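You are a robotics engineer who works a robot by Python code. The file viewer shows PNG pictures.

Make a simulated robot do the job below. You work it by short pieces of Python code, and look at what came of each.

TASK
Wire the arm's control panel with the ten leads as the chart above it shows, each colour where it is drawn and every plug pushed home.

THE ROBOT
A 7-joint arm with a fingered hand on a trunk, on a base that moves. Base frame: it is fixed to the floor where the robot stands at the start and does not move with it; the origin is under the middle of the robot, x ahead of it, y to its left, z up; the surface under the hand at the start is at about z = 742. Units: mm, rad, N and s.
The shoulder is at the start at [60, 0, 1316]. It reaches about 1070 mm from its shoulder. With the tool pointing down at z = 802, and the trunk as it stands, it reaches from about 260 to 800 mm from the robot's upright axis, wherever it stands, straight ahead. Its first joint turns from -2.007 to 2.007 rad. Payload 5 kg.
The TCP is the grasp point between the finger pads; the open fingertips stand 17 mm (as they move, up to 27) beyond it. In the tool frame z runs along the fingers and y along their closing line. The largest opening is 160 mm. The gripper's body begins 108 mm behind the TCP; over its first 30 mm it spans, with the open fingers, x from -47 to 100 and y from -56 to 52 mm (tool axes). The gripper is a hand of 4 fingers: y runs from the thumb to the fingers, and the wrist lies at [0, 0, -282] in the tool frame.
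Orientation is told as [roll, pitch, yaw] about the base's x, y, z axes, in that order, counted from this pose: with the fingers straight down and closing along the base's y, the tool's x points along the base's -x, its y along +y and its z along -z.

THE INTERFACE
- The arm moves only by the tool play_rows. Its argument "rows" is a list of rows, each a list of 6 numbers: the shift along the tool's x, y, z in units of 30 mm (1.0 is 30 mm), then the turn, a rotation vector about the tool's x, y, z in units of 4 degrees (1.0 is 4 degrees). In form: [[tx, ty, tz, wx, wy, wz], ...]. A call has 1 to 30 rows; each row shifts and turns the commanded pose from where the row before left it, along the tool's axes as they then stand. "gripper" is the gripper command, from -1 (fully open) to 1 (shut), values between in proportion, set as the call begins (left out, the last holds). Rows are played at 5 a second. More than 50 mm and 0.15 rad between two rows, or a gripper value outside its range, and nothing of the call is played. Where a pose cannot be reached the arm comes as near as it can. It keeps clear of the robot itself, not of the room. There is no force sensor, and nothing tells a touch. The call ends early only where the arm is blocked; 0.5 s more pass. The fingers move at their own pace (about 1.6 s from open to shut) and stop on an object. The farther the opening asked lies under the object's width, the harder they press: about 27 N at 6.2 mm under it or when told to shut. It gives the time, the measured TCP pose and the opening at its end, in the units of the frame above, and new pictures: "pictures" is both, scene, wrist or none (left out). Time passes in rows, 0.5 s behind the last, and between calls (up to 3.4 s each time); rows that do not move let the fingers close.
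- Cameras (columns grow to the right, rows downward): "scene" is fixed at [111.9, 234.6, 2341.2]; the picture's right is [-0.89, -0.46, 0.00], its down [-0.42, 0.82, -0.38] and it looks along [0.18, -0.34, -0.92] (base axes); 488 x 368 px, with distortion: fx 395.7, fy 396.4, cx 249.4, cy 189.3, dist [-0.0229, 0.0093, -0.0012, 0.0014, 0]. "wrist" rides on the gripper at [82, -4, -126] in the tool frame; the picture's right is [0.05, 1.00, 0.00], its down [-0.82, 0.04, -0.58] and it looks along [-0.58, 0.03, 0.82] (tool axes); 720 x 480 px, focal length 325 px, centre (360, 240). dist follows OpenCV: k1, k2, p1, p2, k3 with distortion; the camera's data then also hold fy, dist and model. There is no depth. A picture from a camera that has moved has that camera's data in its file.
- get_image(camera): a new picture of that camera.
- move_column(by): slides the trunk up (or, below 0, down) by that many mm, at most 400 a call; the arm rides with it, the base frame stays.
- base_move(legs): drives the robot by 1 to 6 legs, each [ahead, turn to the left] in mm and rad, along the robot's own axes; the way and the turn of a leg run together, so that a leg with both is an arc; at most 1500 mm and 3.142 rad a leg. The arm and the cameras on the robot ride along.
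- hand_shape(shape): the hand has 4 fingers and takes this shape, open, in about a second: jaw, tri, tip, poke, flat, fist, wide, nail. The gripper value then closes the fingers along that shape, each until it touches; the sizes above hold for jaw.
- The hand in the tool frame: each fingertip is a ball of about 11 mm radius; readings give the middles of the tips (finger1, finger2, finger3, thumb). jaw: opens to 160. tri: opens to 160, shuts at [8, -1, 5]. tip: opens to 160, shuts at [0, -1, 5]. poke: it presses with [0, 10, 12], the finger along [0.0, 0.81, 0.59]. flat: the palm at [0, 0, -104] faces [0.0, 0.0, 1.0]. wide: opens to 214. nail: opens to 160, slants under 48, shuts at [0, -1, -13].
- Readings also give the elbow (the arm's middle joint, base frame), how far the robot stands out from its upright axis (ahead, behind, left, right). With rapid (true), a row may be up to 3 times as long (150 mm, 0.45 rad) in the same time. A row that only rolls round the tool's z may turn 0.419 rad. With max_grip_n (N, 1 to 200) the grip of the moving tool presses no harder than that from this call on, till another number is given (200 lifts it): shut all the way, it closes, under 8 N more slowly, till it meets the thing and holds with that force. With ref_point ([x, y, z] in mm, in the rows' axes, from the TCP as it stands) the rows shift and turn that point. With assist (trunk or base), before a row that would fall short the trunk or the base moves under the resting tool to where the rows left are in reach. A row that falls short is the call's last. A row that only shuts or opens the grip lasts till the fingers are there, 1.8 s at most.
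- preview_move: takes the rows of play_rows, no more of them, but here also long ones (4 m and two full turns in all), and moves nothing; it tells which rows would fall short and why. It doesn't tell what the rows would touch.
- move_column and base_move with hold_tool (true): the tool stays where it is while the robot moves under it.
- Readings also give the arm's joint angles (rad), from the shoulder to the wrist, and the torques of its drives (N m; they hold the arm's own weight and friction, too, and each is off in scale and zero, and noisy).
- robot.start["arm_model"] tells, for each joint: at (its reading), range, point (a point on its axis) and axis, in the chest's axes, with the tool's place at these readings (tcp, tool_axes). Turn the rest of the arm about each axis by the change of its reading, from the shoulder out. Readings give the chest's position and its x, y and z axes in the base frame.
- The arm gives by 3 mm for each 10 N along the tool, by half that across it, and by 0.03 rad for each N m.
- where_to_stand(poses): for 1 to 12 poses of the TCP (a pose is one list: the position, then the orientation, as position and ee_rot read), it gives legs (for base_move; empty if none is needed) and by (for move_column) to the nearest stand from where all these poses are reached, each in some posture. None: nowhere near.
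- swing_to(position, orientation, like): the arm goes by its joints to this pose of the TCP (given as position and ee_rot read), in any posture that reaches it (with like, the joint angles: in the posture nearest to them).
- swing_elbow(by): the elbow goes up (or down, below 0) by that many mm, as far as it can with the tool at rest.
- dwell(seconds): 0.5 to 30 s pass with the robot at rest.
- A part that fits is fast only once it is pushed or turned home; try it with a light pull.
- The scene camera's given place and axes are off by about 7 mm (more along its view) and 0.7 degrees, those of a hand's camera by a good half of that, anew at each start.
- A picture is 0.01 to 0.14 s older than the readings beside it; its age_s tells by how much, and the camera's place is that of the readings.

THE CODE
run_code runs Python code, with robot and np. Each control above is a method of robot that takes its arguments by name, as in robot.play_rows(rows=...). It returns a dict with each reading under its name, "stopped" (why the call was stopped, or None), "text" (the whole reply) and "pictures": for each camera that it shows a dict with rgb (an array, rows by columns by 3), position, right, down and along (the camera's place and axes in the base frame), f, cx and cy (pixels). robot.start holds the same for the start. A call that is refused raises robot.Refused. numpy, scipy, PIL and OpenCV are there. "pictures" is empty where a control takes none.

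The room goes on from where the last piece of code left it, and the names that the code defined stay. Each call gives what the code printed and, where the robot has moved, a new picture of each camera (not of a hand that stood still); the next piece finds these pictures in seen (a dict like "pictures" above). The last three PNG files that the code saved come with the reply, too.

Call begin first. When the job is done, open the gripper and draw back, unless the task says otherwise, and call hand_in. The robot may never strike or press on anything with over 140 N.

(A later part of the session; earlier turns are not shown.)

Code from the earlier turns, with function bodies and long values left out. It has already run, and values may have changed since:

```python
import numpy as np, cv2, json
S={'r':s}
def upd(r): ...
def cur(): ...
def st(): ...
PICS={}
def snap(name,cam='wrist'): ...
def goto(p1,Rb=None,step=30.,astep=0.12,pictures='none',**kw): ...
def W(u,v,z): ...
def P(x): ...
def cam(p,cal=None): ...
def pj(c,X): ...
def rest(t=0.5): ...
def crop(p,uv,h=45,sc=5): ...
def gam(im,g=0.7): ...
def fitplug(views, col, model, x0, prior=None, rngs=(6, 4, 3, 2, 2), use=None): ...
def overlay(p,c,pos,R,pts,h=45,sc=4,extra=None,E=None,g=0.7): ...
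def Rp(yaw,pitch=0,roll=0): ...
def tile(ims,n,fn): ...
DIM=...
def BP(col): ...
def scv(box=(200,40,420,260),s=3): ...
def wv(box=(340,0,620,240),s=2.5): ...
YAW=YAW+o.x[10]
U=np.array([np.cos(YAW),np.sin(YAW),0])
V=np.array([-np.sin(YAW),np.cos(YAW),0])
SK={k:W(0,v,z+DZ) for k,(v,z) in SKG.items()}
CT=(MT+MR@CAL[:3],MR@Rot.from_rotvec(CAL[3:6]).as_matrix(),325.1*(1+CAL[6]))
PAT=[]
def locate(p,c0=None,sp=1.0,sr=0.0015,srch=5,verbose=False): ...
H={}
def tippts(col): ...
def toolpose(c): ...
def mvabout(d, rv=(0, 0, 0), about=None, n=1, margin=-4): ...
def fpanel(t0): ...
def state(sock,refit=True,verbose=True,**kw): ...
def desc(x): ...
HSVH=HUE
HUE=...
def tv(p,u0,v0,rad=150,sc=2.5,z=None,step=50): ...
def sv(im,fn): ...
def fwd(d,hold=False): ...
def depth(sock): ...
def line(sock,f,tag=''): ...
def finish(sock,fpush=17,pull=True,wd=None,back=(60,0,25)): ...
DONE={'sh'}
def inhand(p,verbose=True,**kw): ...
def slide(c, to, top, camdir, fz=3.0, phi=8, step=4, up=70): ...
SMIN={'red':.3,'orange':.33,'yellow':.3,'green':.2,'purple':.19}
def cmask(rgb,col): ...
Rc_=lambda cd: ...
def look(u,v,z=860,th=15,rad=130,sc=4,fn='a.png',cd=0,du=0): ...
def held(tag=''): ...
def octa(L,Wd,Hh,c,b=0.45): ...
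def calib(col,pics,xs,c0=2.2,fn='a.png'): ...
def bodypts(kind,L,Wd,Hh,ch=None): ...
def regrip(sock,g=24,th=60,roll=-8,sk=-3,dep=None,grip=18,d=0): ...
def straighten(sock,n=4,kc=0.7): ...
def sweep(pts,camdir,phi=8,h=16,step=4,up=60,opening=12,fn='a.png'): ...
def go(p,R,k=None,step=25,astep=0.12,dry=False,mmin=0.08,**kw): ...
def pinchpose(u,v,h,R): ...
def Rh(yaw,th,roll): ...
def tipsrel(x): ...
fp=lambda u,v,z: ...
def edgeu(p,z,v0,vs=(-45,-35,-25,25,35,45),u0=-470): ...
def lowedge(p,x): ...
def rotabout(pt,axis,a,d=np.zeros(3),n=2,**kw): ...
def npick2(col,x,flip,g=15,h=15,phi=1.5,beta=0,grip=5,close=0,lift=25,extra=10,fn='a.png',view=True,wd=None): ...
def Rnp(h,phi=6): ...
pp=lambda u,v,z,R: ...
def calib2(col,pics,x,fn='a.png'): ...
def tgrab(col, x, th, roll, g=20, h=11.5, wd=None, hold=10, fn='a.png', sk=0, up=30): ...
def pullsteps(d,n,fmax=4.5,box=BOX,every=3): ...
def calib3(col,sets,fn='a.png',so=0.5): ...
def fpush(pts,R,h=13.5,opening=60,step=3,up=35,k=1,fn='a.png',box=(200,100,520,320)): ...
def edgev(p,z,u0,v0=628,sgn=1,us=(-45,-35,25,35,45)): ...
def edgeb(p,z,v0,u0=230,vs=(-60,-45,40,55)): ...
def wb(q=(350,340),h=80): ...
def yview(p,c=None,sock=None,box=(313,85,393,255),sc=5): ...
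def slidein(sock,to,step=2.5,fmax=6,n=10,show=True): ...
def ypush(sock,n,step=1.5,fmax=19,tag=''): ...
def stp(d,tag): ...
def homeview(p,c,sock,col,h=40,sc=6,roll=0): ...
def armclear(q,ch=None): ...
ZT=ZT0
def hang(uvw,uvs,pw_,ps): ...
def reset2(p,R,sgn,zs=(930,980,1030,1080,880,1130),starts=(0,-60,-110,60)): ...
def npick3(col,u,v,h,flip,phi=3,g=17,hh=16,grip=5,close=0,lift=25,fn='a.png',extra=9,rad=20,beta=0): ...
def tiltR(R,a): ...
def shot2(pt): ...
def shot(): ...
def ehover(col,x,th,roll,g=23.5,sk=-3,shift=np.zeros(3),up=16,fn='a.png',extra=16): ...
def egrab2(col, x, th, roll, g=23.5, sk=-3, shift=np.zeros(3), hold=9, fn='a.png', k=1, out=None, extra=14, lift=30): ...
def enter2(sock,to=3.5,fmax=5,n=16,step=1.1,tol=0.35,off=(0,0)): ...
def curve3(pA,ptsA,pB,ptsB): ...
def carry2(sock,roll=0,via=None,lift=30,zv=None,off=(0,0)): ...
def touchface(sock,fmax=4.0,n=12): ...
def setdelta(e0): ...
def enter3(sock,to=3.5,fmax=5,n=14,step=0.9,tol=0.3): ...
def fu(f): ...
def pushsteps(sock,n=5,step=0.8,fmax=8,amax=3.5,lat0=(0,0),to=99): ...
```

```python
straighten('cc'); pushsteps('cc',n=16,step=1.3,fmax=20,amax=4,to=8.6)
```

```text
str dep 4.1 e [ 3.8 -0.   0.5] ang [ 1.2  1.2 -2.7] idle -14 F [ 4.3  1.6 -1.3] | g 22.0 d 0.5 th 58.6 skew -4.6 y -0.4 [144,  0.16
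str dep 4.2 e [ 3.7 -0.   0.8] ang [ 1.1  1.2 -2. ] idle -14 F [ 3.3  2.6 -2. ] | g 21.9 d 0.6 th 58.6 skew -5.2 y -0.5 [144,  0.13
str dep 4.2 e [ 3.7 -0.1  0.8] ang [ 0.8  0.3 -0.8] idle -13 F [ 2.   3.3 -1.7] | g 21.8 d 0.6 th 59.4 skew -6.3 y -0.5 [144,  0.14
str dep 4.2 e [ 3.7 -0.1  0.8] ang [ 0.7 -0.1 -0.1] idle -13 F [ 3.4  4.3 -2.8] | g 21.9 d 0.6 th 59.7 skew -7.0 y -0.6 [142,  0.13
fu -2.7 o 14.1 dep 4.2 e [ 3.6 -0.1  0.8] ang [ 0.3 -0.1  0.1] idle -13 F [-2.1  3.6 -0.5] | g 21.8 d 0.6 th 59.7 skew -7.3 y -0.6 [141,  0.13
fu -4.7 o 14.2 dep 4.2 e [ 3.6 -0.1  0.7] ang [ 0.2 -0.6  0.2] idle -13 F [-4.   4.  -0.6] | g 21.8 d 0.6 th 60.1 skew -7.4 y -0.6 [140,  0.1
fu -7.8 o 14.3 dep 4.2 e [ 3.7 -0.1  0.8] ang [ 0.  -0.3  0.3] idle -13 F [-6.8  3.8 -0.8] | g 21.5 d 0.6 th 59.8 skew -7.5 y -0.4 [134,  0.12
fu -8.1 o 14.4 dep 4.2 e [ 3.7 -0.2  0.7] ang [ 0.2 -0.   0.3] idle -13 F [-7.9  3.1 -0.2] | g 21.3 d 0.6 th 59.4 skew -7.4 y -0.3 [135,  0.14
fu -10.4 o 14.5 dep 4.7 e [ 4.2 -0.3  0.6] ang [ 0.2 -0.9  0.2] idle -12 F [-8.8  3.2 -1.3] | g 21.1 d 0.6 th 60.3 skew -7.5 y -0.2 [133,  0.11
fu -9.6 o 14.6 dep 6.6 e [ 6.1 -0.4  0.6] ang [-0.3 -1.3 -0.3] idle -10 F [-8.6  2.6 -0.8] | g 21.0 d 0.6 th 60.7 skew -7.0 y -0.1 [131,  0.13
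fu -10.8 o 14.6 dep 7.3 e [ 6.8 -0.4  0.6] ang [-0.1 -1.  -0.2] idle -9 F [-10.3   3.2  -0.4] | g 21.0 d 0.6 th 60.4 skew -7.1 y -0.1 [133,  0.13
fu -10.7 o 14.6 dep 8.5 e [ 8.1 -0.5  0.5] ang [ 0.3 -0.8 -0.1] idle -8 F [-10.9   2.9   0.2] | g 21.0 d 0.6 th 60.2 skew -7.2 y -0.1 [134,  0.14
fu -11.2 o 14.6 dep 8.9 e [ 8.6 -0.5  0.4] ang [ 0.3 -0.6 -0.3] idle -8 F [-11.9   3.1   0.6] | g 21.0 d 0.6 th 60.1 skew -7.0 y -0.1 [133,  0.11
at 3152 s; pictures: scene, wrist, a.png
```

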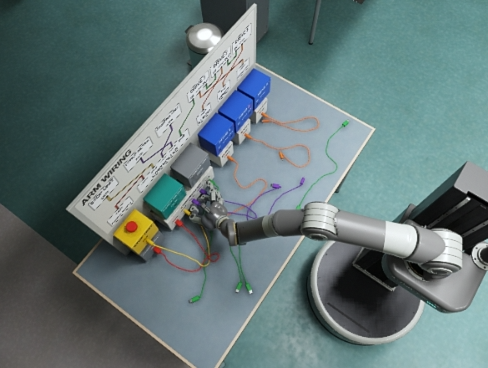

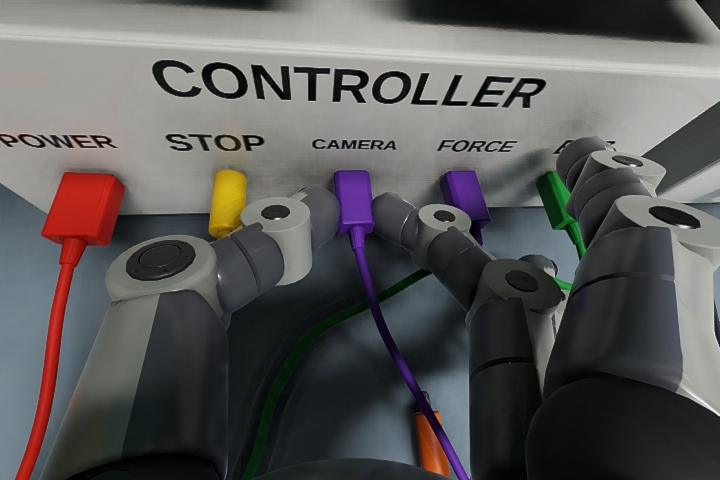

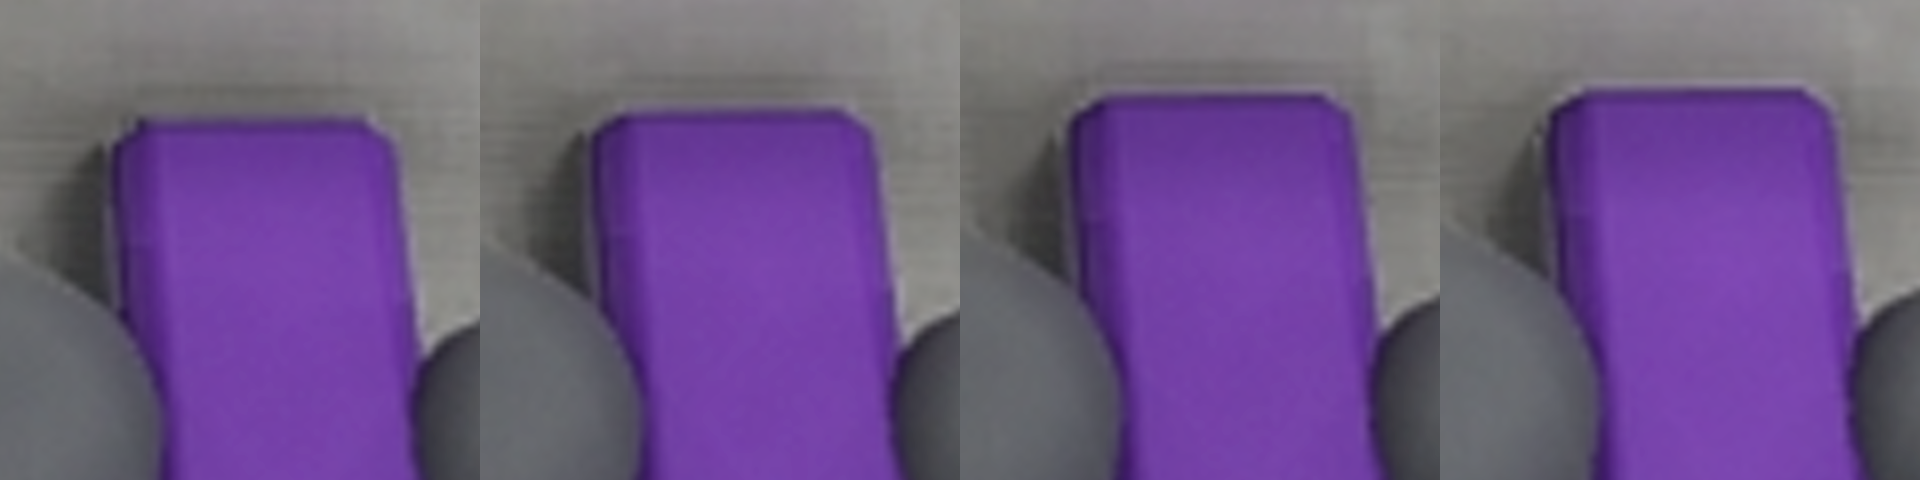

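```python
finish('cc',fpush=16,back=(70,0,60)); DONE.add('cc')
go(W(-210,20,930),Rh(0,42,0),gripper=-1); rest(); p=snap('o'); c,k=locate(p); sv(tv(p,-200,-20,250,1.95),'a.png')
go(W(-330,-150,930),Rh(0,42,0),gripper=-1); rest(); p=snap('o'); sv(tv(p,-310,-170,160,3,step=20),'b.png')
```

```text
push dep 8.8 e [ 8.7 -0.6  0.1] ang [-0.2 -0.8 -0.5] idle -7 F [-15.    3.6   1.4] | g 20.8 d 0.6 th 60.3 skew -6.9 y 0.1 [133, 7 0.13
push dep 8.8 e [ 8.6 -0.6  0.3] ang [-0.3 -0.5 -0.4] idle -7 F [-14.3   2.5   0.2] | g 20.7 d 0.6 th 59.8 skew -6.9 y 0.1 [134, 7 0.13
push dep 8.8 e [ 8.7 -0.5  0.1] ang [ 0.3 -0.4 -0.5] idle -7 F [-17.    2.6   0.5] | g 20.4 d 0.6 th 59.7 skew -6.8 y 0.3 [134, 7 0.17
ease dep 9.0 e [ 8.6 -0.5  0.4] ang [ 0.2 -1.1 -0.3] idle -8 F [-4.   4.4 -0.9] | g 21.0 d 0.6 th 60.6 skew -7.0 y 0.0 [133, 7 0.13
pull dep 8.9 e [ 8.7 -0.6  0.3] ang [-0.2 -1.4 -0.3] idle -8 F [-0.3  5.3 -3.4] | g 21.1 d 0.6 th 60.9 skew -7.0 y -0.1 [131,  0.11
pull dep 8.9 e [ 8.5 -0.5  0.4] ang [ 0.1 -1.7 -0.3] idle -8 F [ 1.7  5.1 -0.9] | g 21.5 d 0.6 th 61.2 skew -7.1 y -0.3 [133,  0.14
pull dep 8.9 e [ 8.4 -0.5  0.5] ang [ 0.1 -2.2 -0.3] idle -9 F [ 2.5  4.6 -1.1] | g 21.7 d 0.6 th 61.9 skew -7.1 y -0.7 [131,  0.1
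pull dep 8.9 e [ 8.4 -0.4  0.5] ang [ 0.5 -1.7  0.2] idle -9 F [ 4.6  4.4 -0.8] | g 21.8 d 0.6 th 61.4 skew -7.5 y -0.8 [131,  0.14
re dep 8.8 e [ 8.4 -0.4  0.4] ang [ 0.  -1.6  0.4] idle -9 F [-1.6  4.3 -0.3] | g 21.6 d 0.6 th 61.3 skew -7.7 y -0.7 [131,  0.1
re dep 8.8 e [ 8.5 -0.5  0.4] ang [-0.1 -0.4 -0.1] idle -8 F [-7.8  1.9 -0.1] | g 21.0 d 0.6 th 60.0 skew -7.1 y -0.4 [140,  0.12
ease dep 8.8 e [ 8.6 -0.5  0.3] ang [ 0.1 -1.3 -0.2] idle -8 F [-1.   3.7 -2.4] | g 21.1 d 0.6 th 60.8 skew -7.1 y -0.4 [138,  0.13
home depth 8.8 under pull 8.867584538577741
at 3167 s; pictures: scene, wrist, a.png, b.png
```

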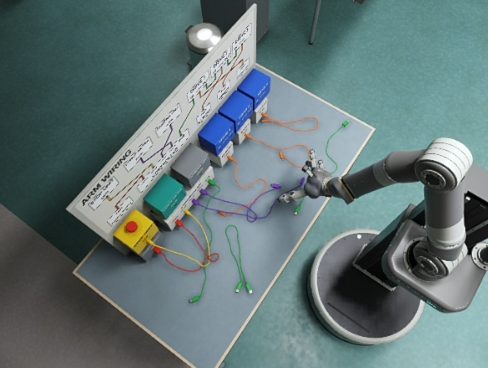

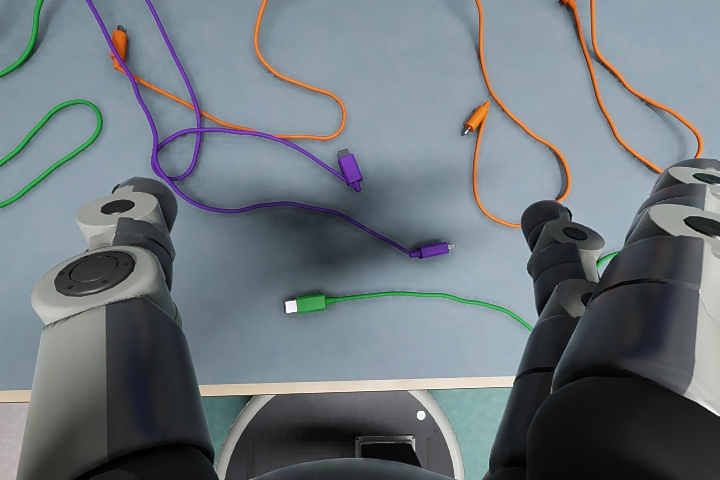

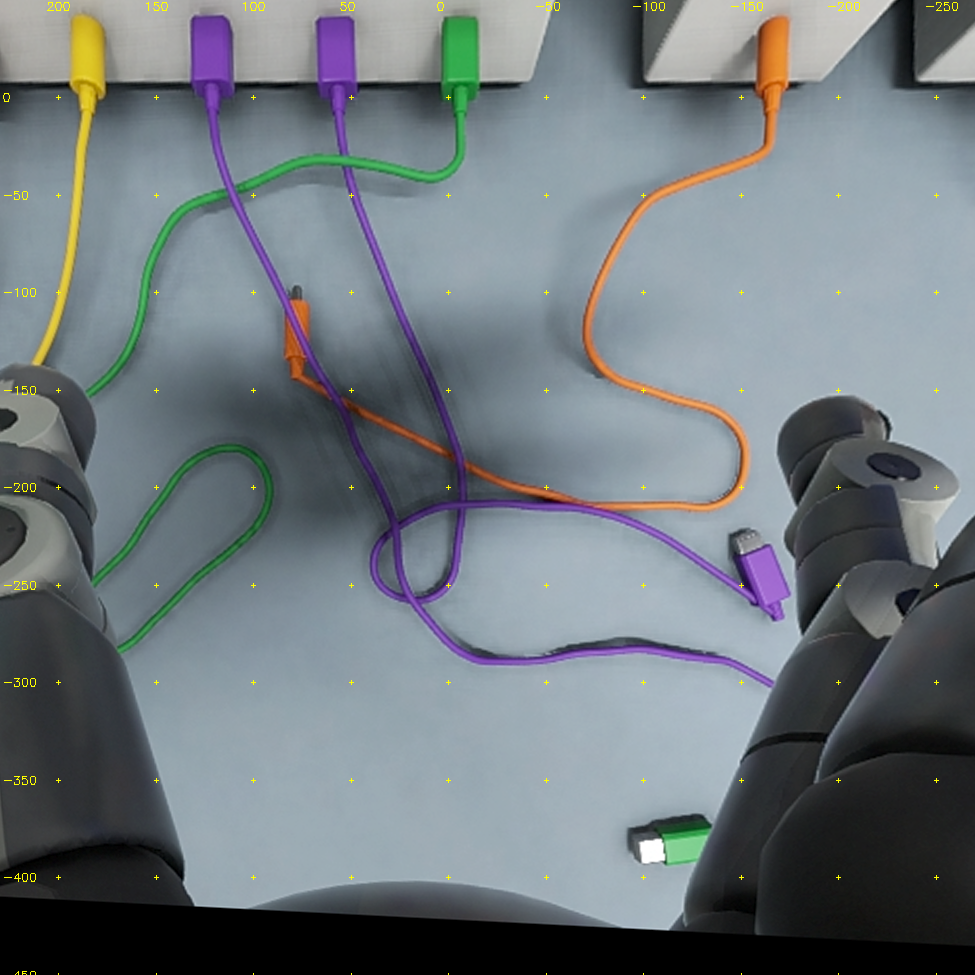

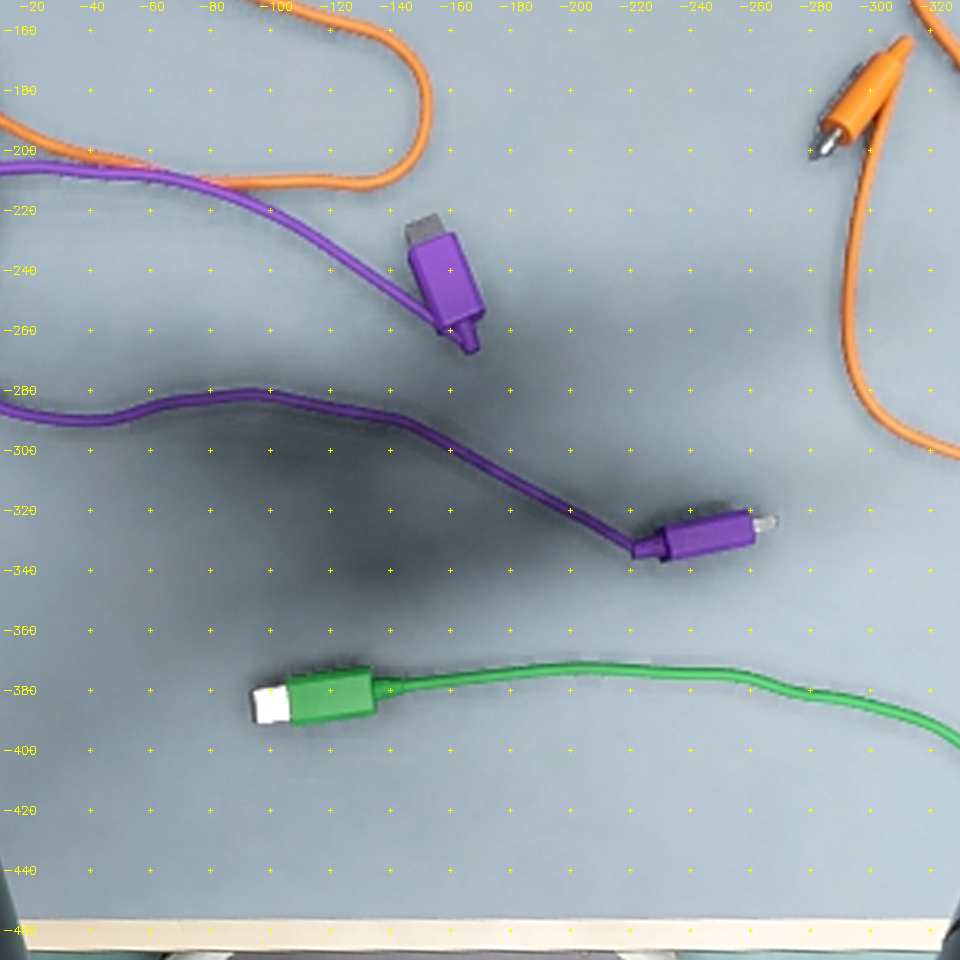

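```python
def fit_side(pics,col,x0,rngs=(8,6,4,3,2,2),show=None,roll=90,z=None):
    pts=BP(col); x0=np.array(x0,float); z=ZT+DIM[col][2]/2 if z is None else z
    model=lambda x:(np.r_[x[:2],z],Rp(x[2],0,np.radians(roll)+x[3]),pts); views=[(p,cam(p)) for p in pics]; y0=np.r_[x0[:2],x0[3],0]
    use=lambda X,xy:~((X[:,0]<-27)&(np.abs(X[:,2])<4))&~((X[:,0]>-1)&(np.abs(X[:,2])<DIM[col][3]/2-1.5)&(col=='green'))
    y,inf=fitplug(views,col,model,y0,lambda x:np.r_[(x[:2]-y0[:2])/20,x[3]/0.05],rngs,use); x=np.r_[y[:2],z,y[2],0,np.radians(roll)+y[3]]
    print('side',col,desc(x),'roll %.0f'%np.degrees(x[5]),'n',inf['n'],'med',round(inf['med'],2))
    if show: tile([overlay(p,c,*model(y),E=d[5]) for (p,c),d in zip(views,inf['D'])],len(views),show)
    return x
x=fit_side([p],'purple',[*W(-325,-260,0),YAW+np.radians(-78),0,0],show='a.png')
```

```text
side purple (-326.6,-256.7) h-78.6 roll 92 n 45 med 0.06
at 3167 s; pictures: a.png
```

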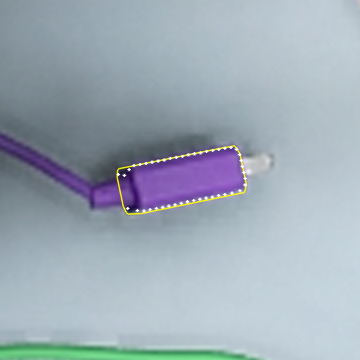

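```python
print(len(PAT),[P(p_[0]).round()[1:].tolist() for p_ in PAT if p_[0][2]>870 and -230<P(p_[0])[1]<120])
```

```text
244 [[10.0, 934.0], [18.0, 934.0], [26.0, 934.0], [34.0, 934.0], [42.0, 934.0], [50.0, 934.0], [-22.0, 968.0], [-14.0, 968.0], [-6.0, 968.0], [2.0, 968.0], [10.0, 968.0], [18.0, 968.0], [26.0, 968.0], [34.0, 968.0], [42.0, 968.0], [50.0, 968.0], [58.0, 968.0], [66.0, 968.0], [74.0, 968.0], [82.0, 968.0], [-191.0, 934.0], [-183.0, 934.0], [-175.0, 934.0], [-167.0, 934.0], [-159.0, 934.0], [-151.0, 934.0], [-143.0, 934.0], [-135.0, 934.0], [-127.0, 934.0], [-119.0, 934.0], [-103.0, 934.0], [-95.0, 934.0], [-175.0, 968.0], [-167.0, 968.0], [-159.0, 968.0], [-151.0, 968.0], [-143.0, 968.0], [-135.0, 968.0], [-127.0, 968.0], [-119.0, 968.0], [-111.0, 968.0], [-103.0, 968.0], [-230.0, 934.0], [30.0, 911.0], [-100.0, 911.0], [-140.0, 911.0], [-180.0, 911.0]]
at 3167 s; pictures: none, as the robot has not moved
```

```python
for c_ in ('purple','green'):
    d=DIM[c_]; DIM[c_+'S']=(d[0],d[1],d[3],d[2],d[4]); HUE[c_+'S']=HUE[c_]; HSVH[c_+'S']=HSVH[c_]; SMIN[c_+'S']=SMIN[c_]
_tippts=tippts
def tippts(col): return _tippts(col[:-1])[:,[0,2,1]] if col.endswith('S') else _tippts(col)
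def state(sock,refit=True,verbose=True,**kw):
    p=snap('st'); c,k=locate(p); tp,tR=toolpose(c)
    im=inhand(p,False,**kw) if refit else overlay(p,CT,H['hp'],H['hR'],BP(H['col']),h=50,sc=5)
    Rw=tR@H['hR']; L=DIM[H['col']][4]; tip=tp+tR@H['hp']+L*Rw[:,0]; e=P(tip)-P(SK[sock]); a=Rw[:,0]
    ft=tp+np.array(S['r']['fingertips'])@tR.T
    H.update(tp=tp,tR=tR,Rw=Rw,tip=tip,e=e,c=c,k=k,ang=np.degrees([np.arctan2(Rw[2,1],Rw[2,2]),np.arcsin(a[2]),np.arctan2(a@V,a@U)]),idle=max(P(ft[0])[0],P(ft[2])[0])+11)
    uv=pj(CT,H['hp']+BP(H['col'])@H['hR'].T).mean(0); q=(pj(c,SK[sock])-uv+50)*5
    cv2.drawMarker(im,(int(q[0]),int(q[1])),(0,255,0),cv2.MARKER_CROSS,14,1)
    if verbose: print('tip',e,'roll,up,left',H['ang'].round(1),'idle %.1f'%H['idle'],'k',k,'|',H['txt'])
    if H['fit']['n']<25: raise RuntimeError('plug not seen')
    return im
fwd(-200,hold=True); R=Rc_(100); reset2(W(-340,-240,950),R,+1)
x=npick3('purpleS',-326.6,-256.7,-78.6,0,hh=18.5,g=16)
```

```text
base [-851.88 -371.33] 89.1 None []
swung 930 (np.float64(165.0), array([-340., -240.,  918.]), array([-314., -119.,  933.]))
pos [220.6, -474.0, 930.7] rot [0.039, -0.001, -1.529] open 159.2 q [1.408, 0.489, -0.019, 1.922, -0.192, 0.806, -0.271] t 3174.3
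plug purpleS P [-326.98 -256.93  749.7 ] yaw -78.5 pitch,roll [-0.01  0.08] bias -0.32 n 85 med 0.11
plug purpleS P [-326.96 -255.94  749.7 ] yaw -78.4 pitch,roll [-0.01  0.1 ] bias -0.18 n 104 med 0.18
down [26.2 18.6 28.1 18.9] [ 0.3 -0.6 -0.4]
held 5.4 [[30.1, 100.0, 2.0], [0.1, 11.9, -12.2], [-29.6, 100.5, 2.4], [0.0, -16.0, -14.3]]
at 3188 s; pictures: scene, wrist, a.png
```

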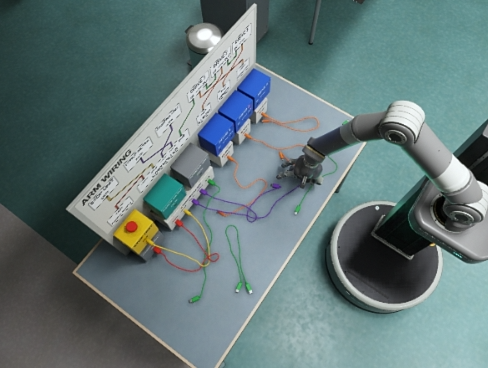

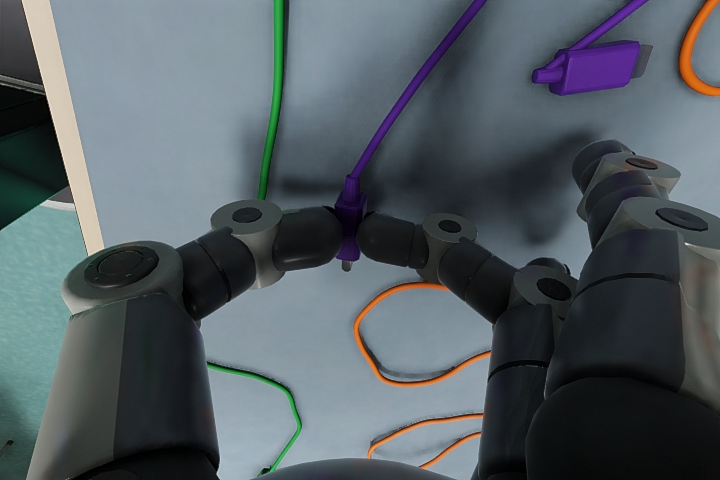

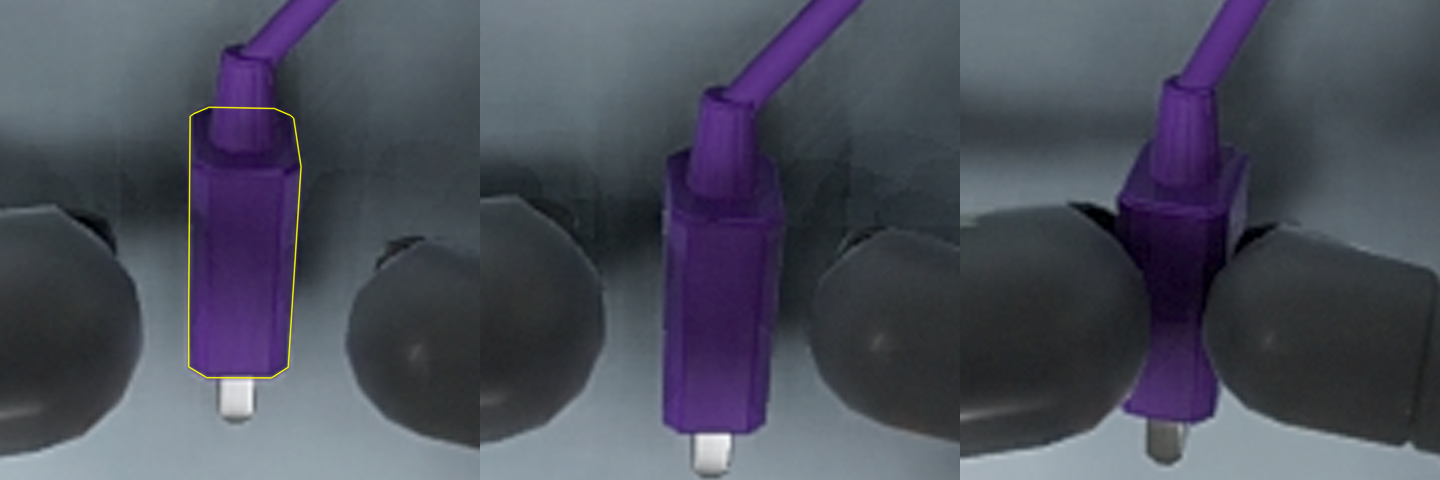

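```python
ims=[]; BX=(195,170,315,300)
def shot(): return np.vstack([cv2.resize(scv(BX,4),(480,520)),cv2.resize(wv((0,0,720,480),1),(480,320))])
def npath(pts,step=12,phi=4,pic=()):
    for i,(u,v,z,h) in enumerate(pts):
        R=Rnp(h,phi); go(pp(u,v,z,R),R,step=step,astep=0.08)
        if not held(): raise RuntimeError('lost')
        if i in pic: ims.append(shot())
npath([(-350,-200,70,-110),(-400,-80,75,-160)]); fwd(330,hold=True)
npath([(-425,40,70,160),(-435,140,50,110)],pic=(1,)); fwd(130,hold=True)
npath([(-440,170,32,55),(-455,175,26,88)],pic=(0,1)); tile(ims,3,'a.png'); st()
```

```text
opening 5.4 z 800
 opening 5.4 z 804
base [-851.39  -32.95] 88.7 None []
 opening 5.4 z 798
 opening 5.4 z 780
base [-851.06   98.22] 88.8 None []
 opening 5.4 z 762
 opening 5.4 z 756
pos [159.7, -46.1, 756.1] rot [0.07, 0.005, 1.406] open 5.4 q [1.82, 0.784, 0.337, 2.192, -0.846, 0.412, -2.51] t 3225.6
at 3226 s; pictures: scene, wrist, a.png
```

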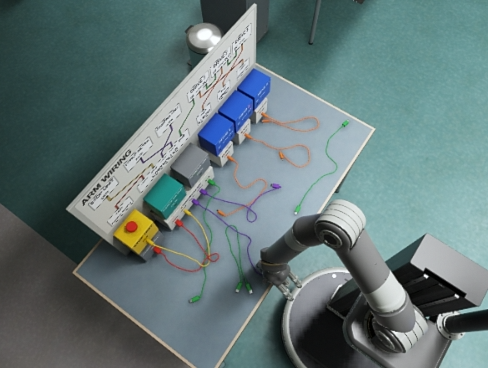

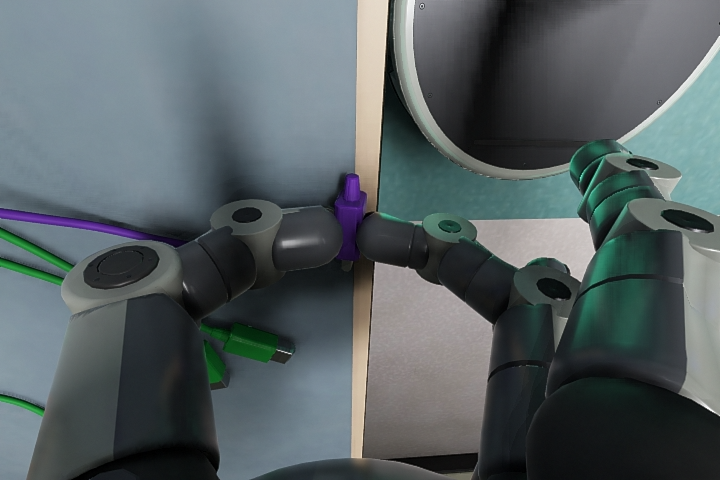

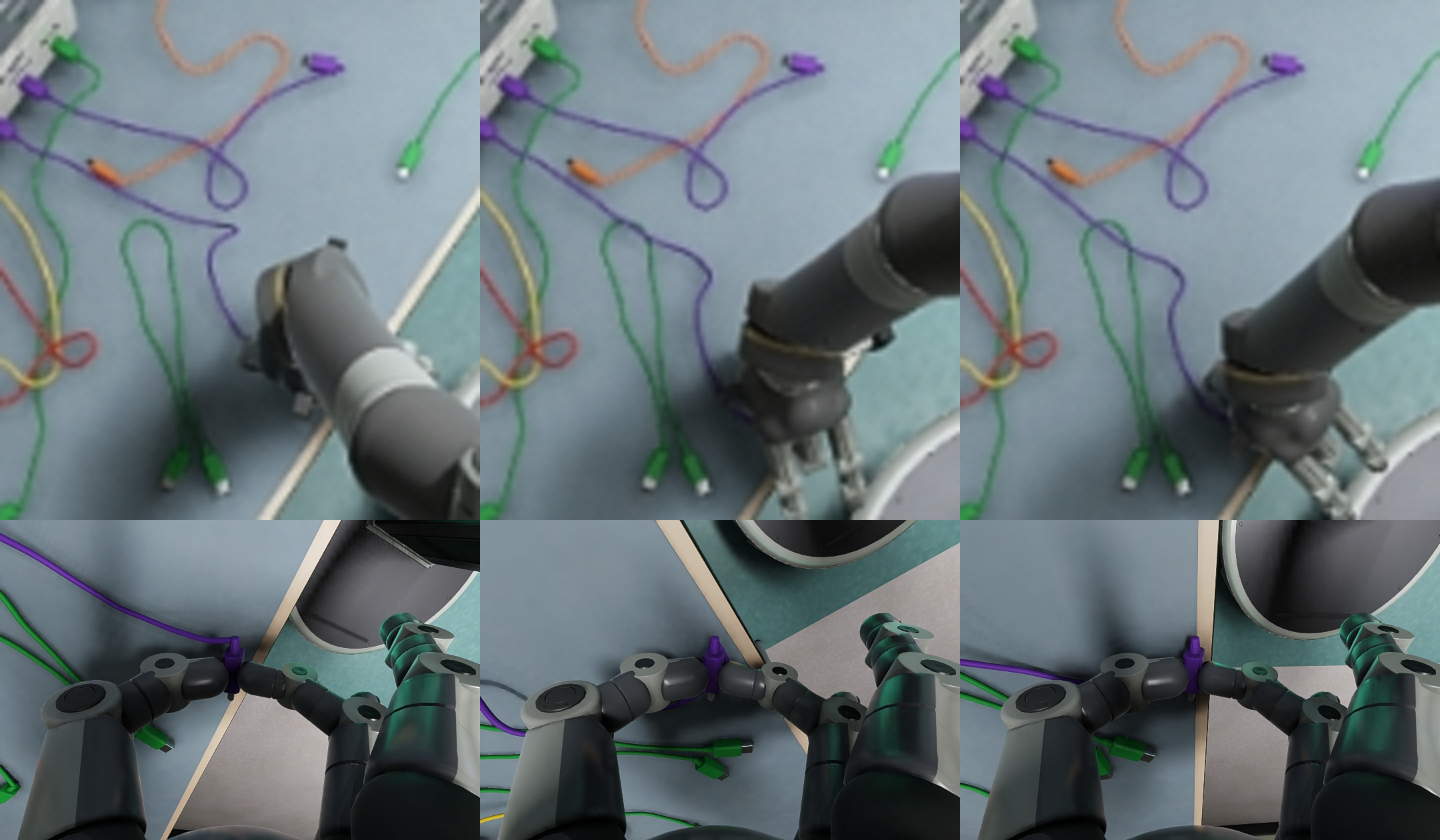

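```python
ims=[]
npath([(-452,205,26,115),(-456,215,26,85)],pic=(0,1)); tile(ims,2,'a.png')
```

```text
posture differs [ 0.65  1.03 -0.84  2.17  1.09  0.83  1.57] {'q': array([ 1.42,  0.75,  0.  ,  2.18, -0.16,  0.33,  2.83]), 'margin': np.float64(0.17), 'q6min': np.float64(0.07), 'err': np.float64(0.001)}
 opening 4.2 z 754
 opening 4.2 z 757
at 3245 s; pictures: scene, wrist, a.png
```

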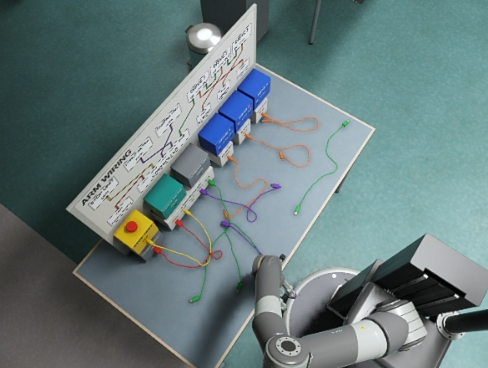

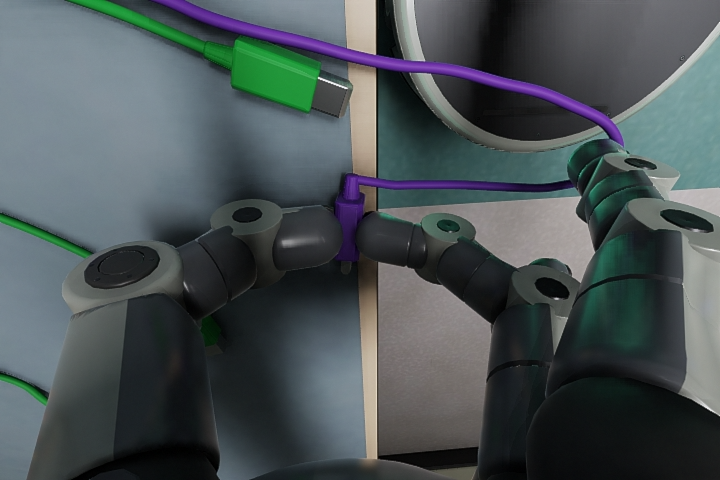

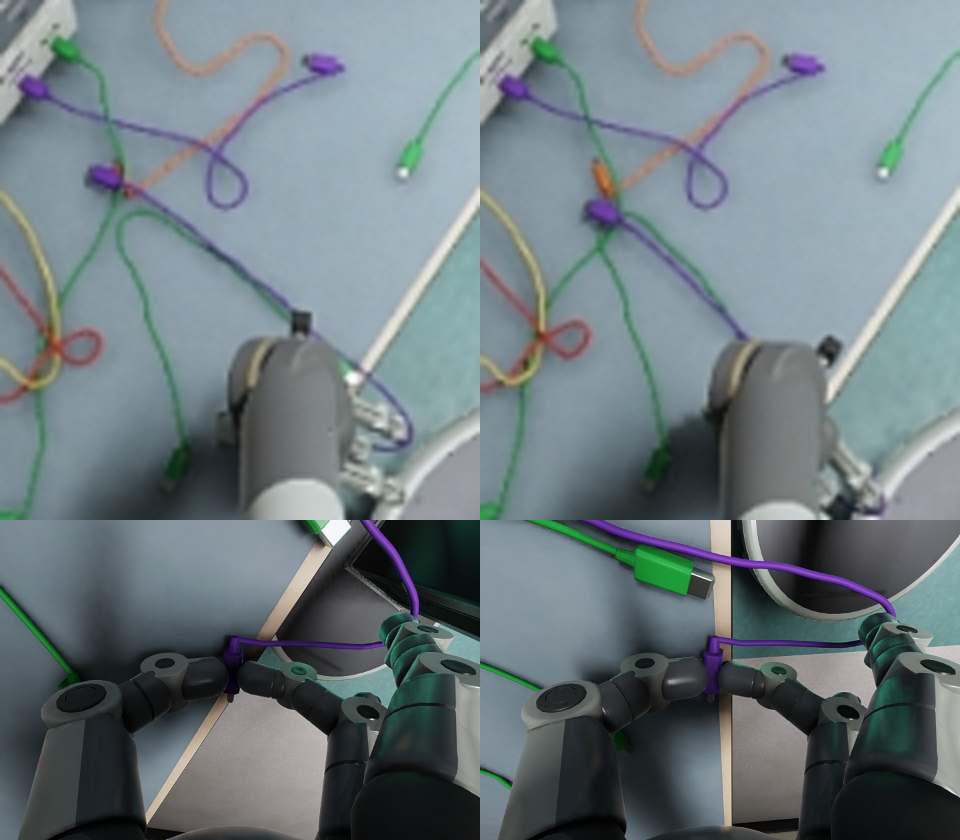

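```python
_go2=go
def go(p,R,k=0,step=25,astep=0.12,dry=False,mmin=0.08,**kw):
    # k=None lets it take the long way round: only with an empty hand, high up
    return _go2(p,R,k,step,astep,dry,mmin,**kw)
ims=[]; R=Rnp(85,4)
goto(pp(-430,190,70,R),R,8); held(); ims.append(shot())
R=Rnp(120,4); go(pp(-390,160,150,R),R,step=8,astep=0.06); held(); ims.append(shot())
R=Rnp(160,4); go(pp(-350,130,220,R),R,step=8,astep=0.06); held(); ims.append(shot()); tile(ims,3,'a.png'); st()
```

```text
opening 4.2 z 798
 opening 4.2 z 879
 opening 4.2 z 949
pos [258.3, -107.1, 949.3] rot [0.068, 0.0, 2.658] open 4.2 q [0.808, 0.674, -0.972, 1.93, 0.333, 1.063, 1.103] t 3253.4
at 3253 s; pictures: scene, wrist, a.png
```

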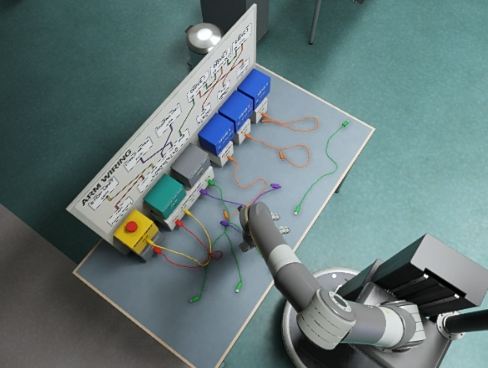

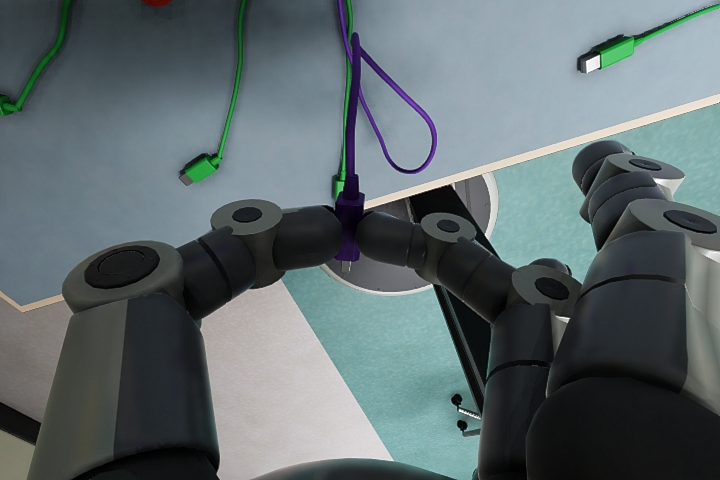

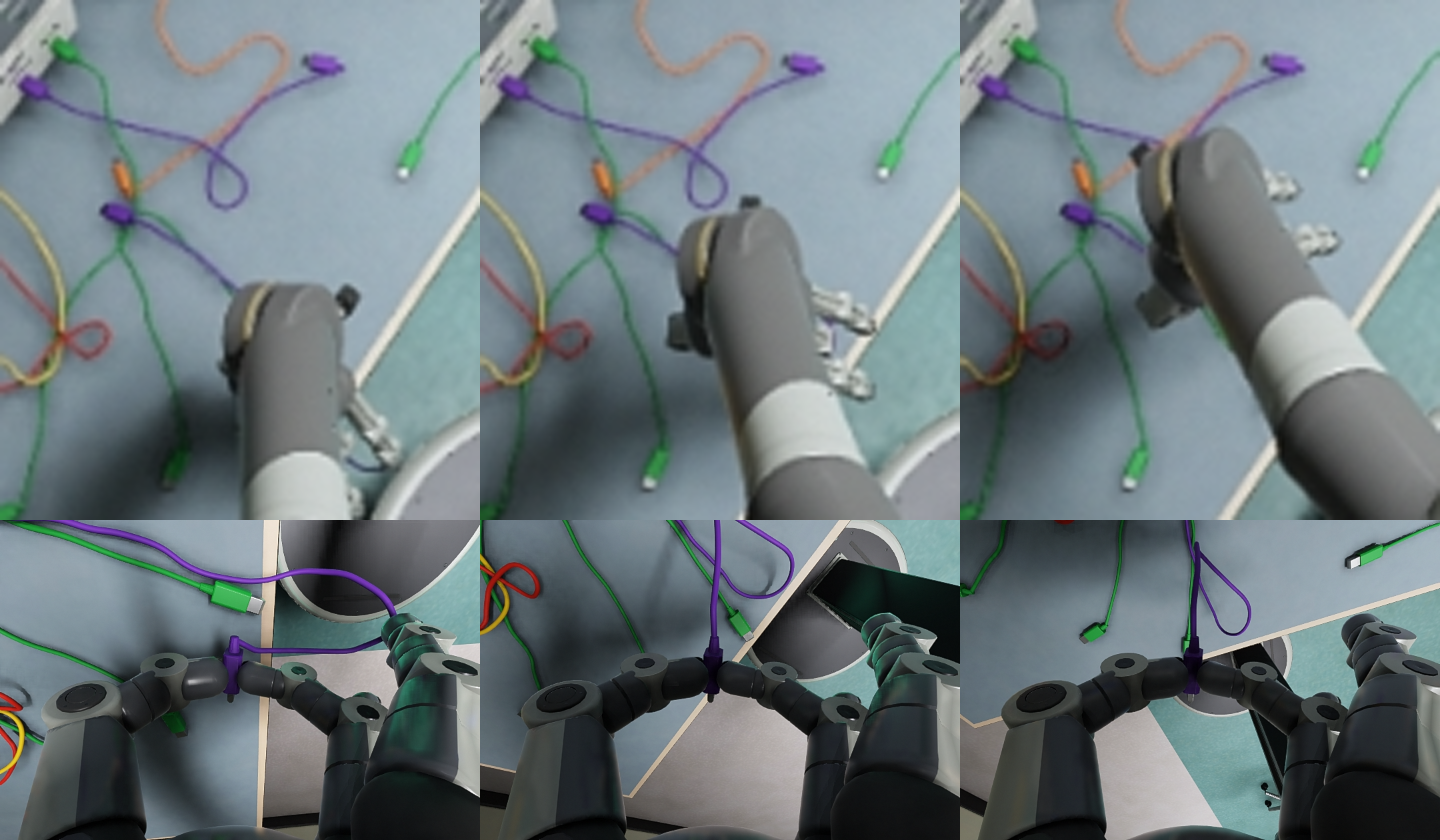

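```python
ims=[]; upd(robot.move_column(by=110)); R=tiltR(Rnp(160,3),10); go(W(-170,105,1150),R,step=12,astep=0.06); held()
for z in (1220,1260,1300,1345):
    goto(W(-140,105,z),R,7); ims.append(shot2(W(-140,105,760)))
    if not held(): break
tile(ims,4,'a.png')
```

```text
opening 4.2 z 1149
 opening 4.2 z 1222
 opening 4.2 z 1259
 opening 4.2 z 1301
 opening 4.2 z 1344
at 3267 s; pictures: scene, wrist, a.png
```

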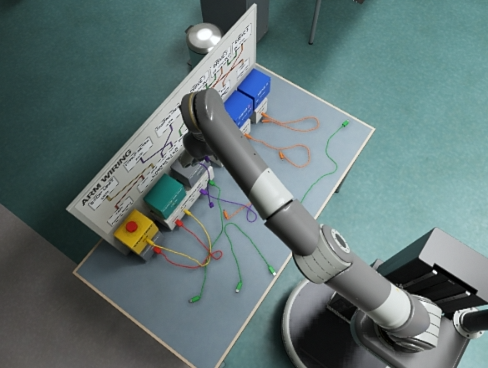

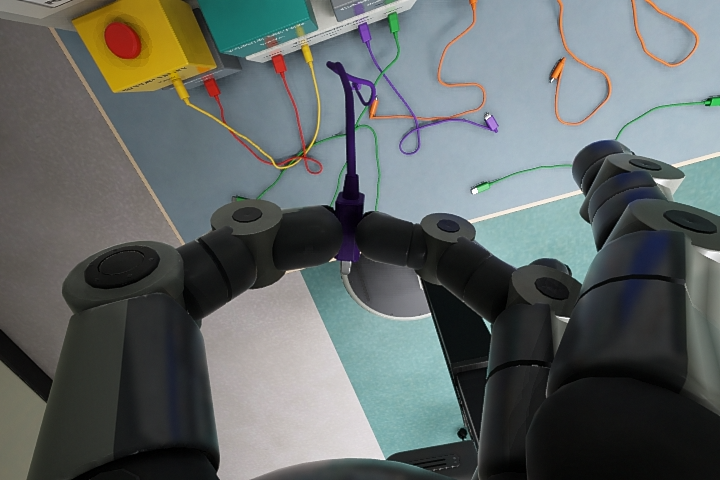

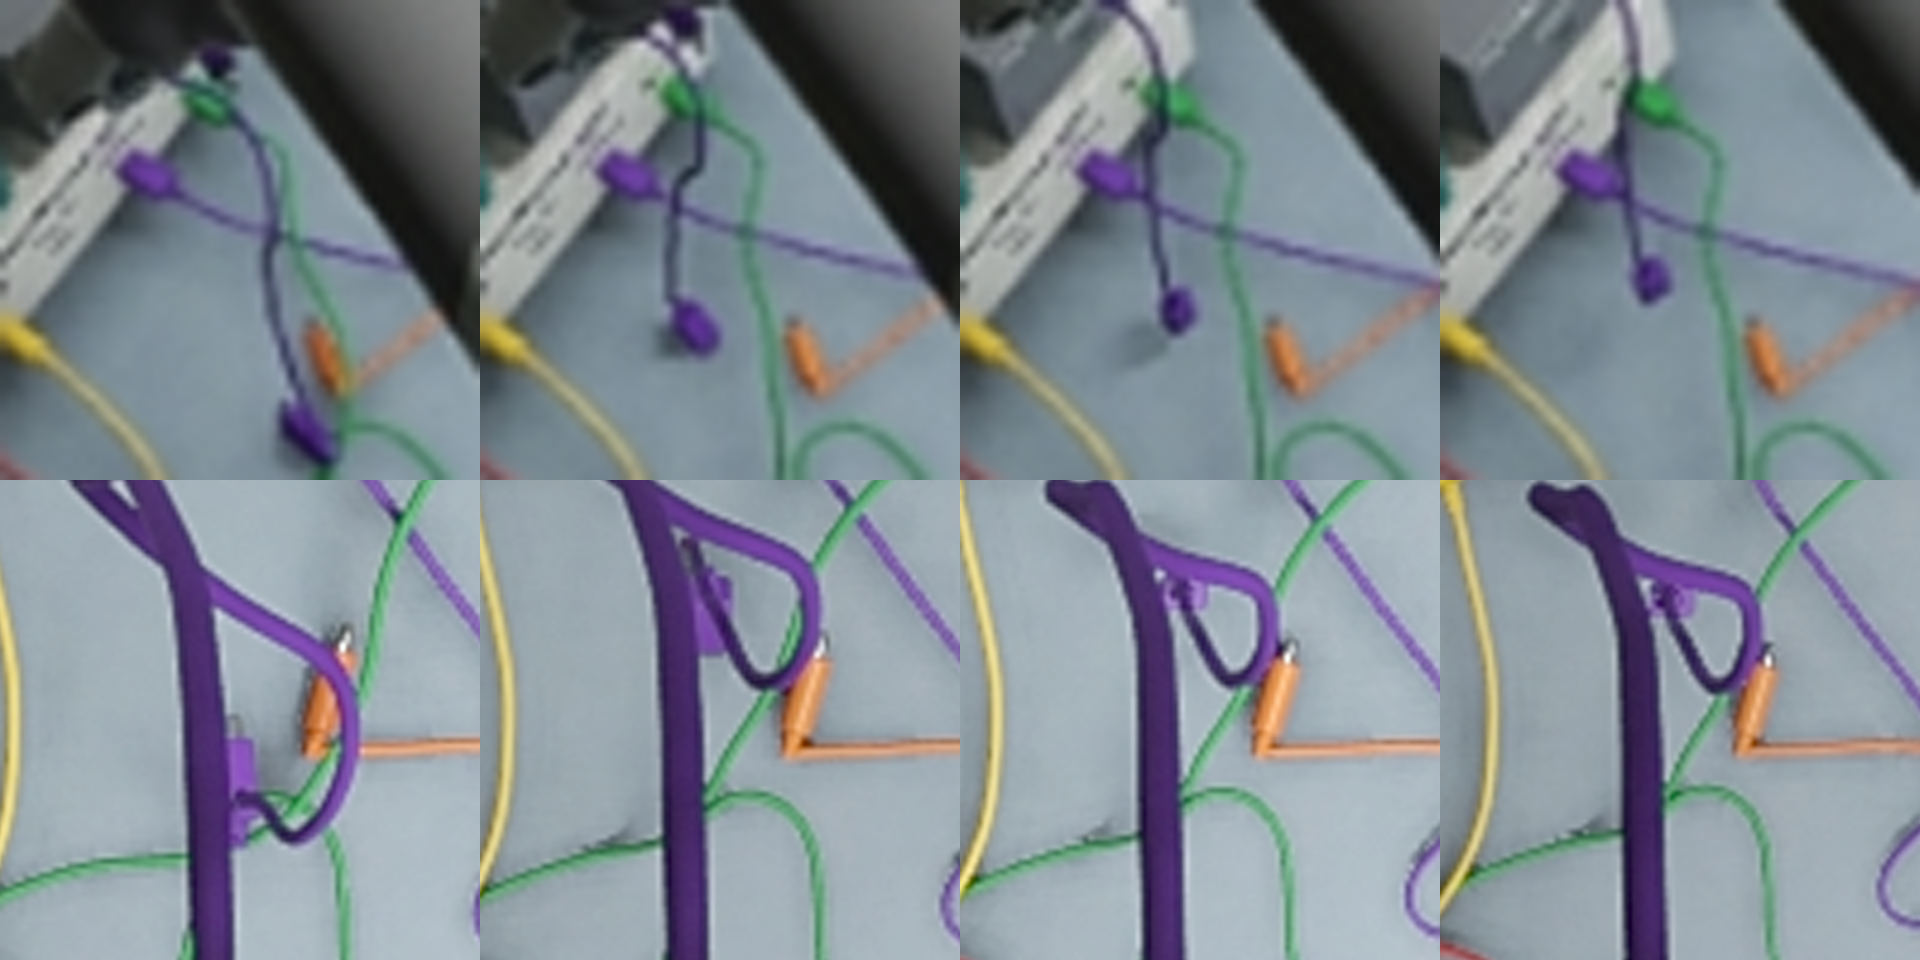

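```python
ims=[]; BX=(235,130,355,280); DONE.discard('cc')
def shot(): return np.vstack([cv2.resize(scv(BX,4),(480,600)),cv2.resize(wv((0,0,720,480),1),(480,320))])
R=Rnp(130,4); go(W(-310,60,1340),R,step=10,astep=0.06); held(); fwd(-300,hold=True); goto(W(-340,-150,1335),R,10); fwd(-200,hold=True); held()
R=Rnp(90,4); go(W(-345,-330,1290),R,step=10,astep=0.08); held(); ims.append(shot()); st()
for (u,v,z) in [(-340,-290,1250),(-335,-180,1215),(-335,-90,1140)]:
    goto(W(u,v,z),R,10); held()
ims.append(shot()); fwd(330,hold=True); upd(robot.move_column(by=-110)); held(); print(P(cur()[0]))
for (u,v,z) in [(-360,10,940),(-410,60,830)]:
    go(W(u,v,z),R,step=10); held()
ims.append(shot()); tile(ims,3,'a.png'); st()
```

```text
posture differs [ 0.95  0.55 -1.17  1.33 -0.2   1.95  1.3 ] {'q': array([ 1.41,  0.35, -0.4 ,  1.34, -0.51,  1.84,  1.62]), 'margin': np.float64(0.54), 'q6min': np.float64(1.83), 'err': np.float64(0.0)}
 opening 4.2 z 1341
base [-853.6 -202.5] 89.1 None []
base [-856.38 -402.89] 88.8 None []
 opening 4.2 z 1334
posture differs [ 0.59  0.66 -1.43  1.55  0.01  1.9   2.04] {'q': array([ 1.15,  0.29, -0.47,  1.55, -0.38,  1.68,  2.55]), 'margin': np.float64(0.45), 'q6min': np.float64(1.68), 'err': np.float64(0.0)}
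 opening 4.2 z 1291
pos [203.7, -564.7, 1290.8] rot [0.068, -0.002, 1.443] open 4.2 q [0.593, 0.661, -1.433, 1.55, 0.012, 1.902, 2.035] t 3291.8
 opening 4.2 z 1249
 opening 4.2 z 1216
 opening 4.2 z 1140
base [-853.44  -69.33] 89.0 None []
 opening 4.2 z 1032
[-333.77  -90.66 1031.5 ]
 opening 4.2 z 938
 opening 4.3 z 831
pos [189.1, -167.6, 830.6] rot [0.07, 0.001, 1.437] open 4.3 q [0.475, 1.11, -1.157, 2.073, 0.909, 1.246, 2.005] t 3314.8
at 3315 s; pictures: scene, wrist, a.png
```

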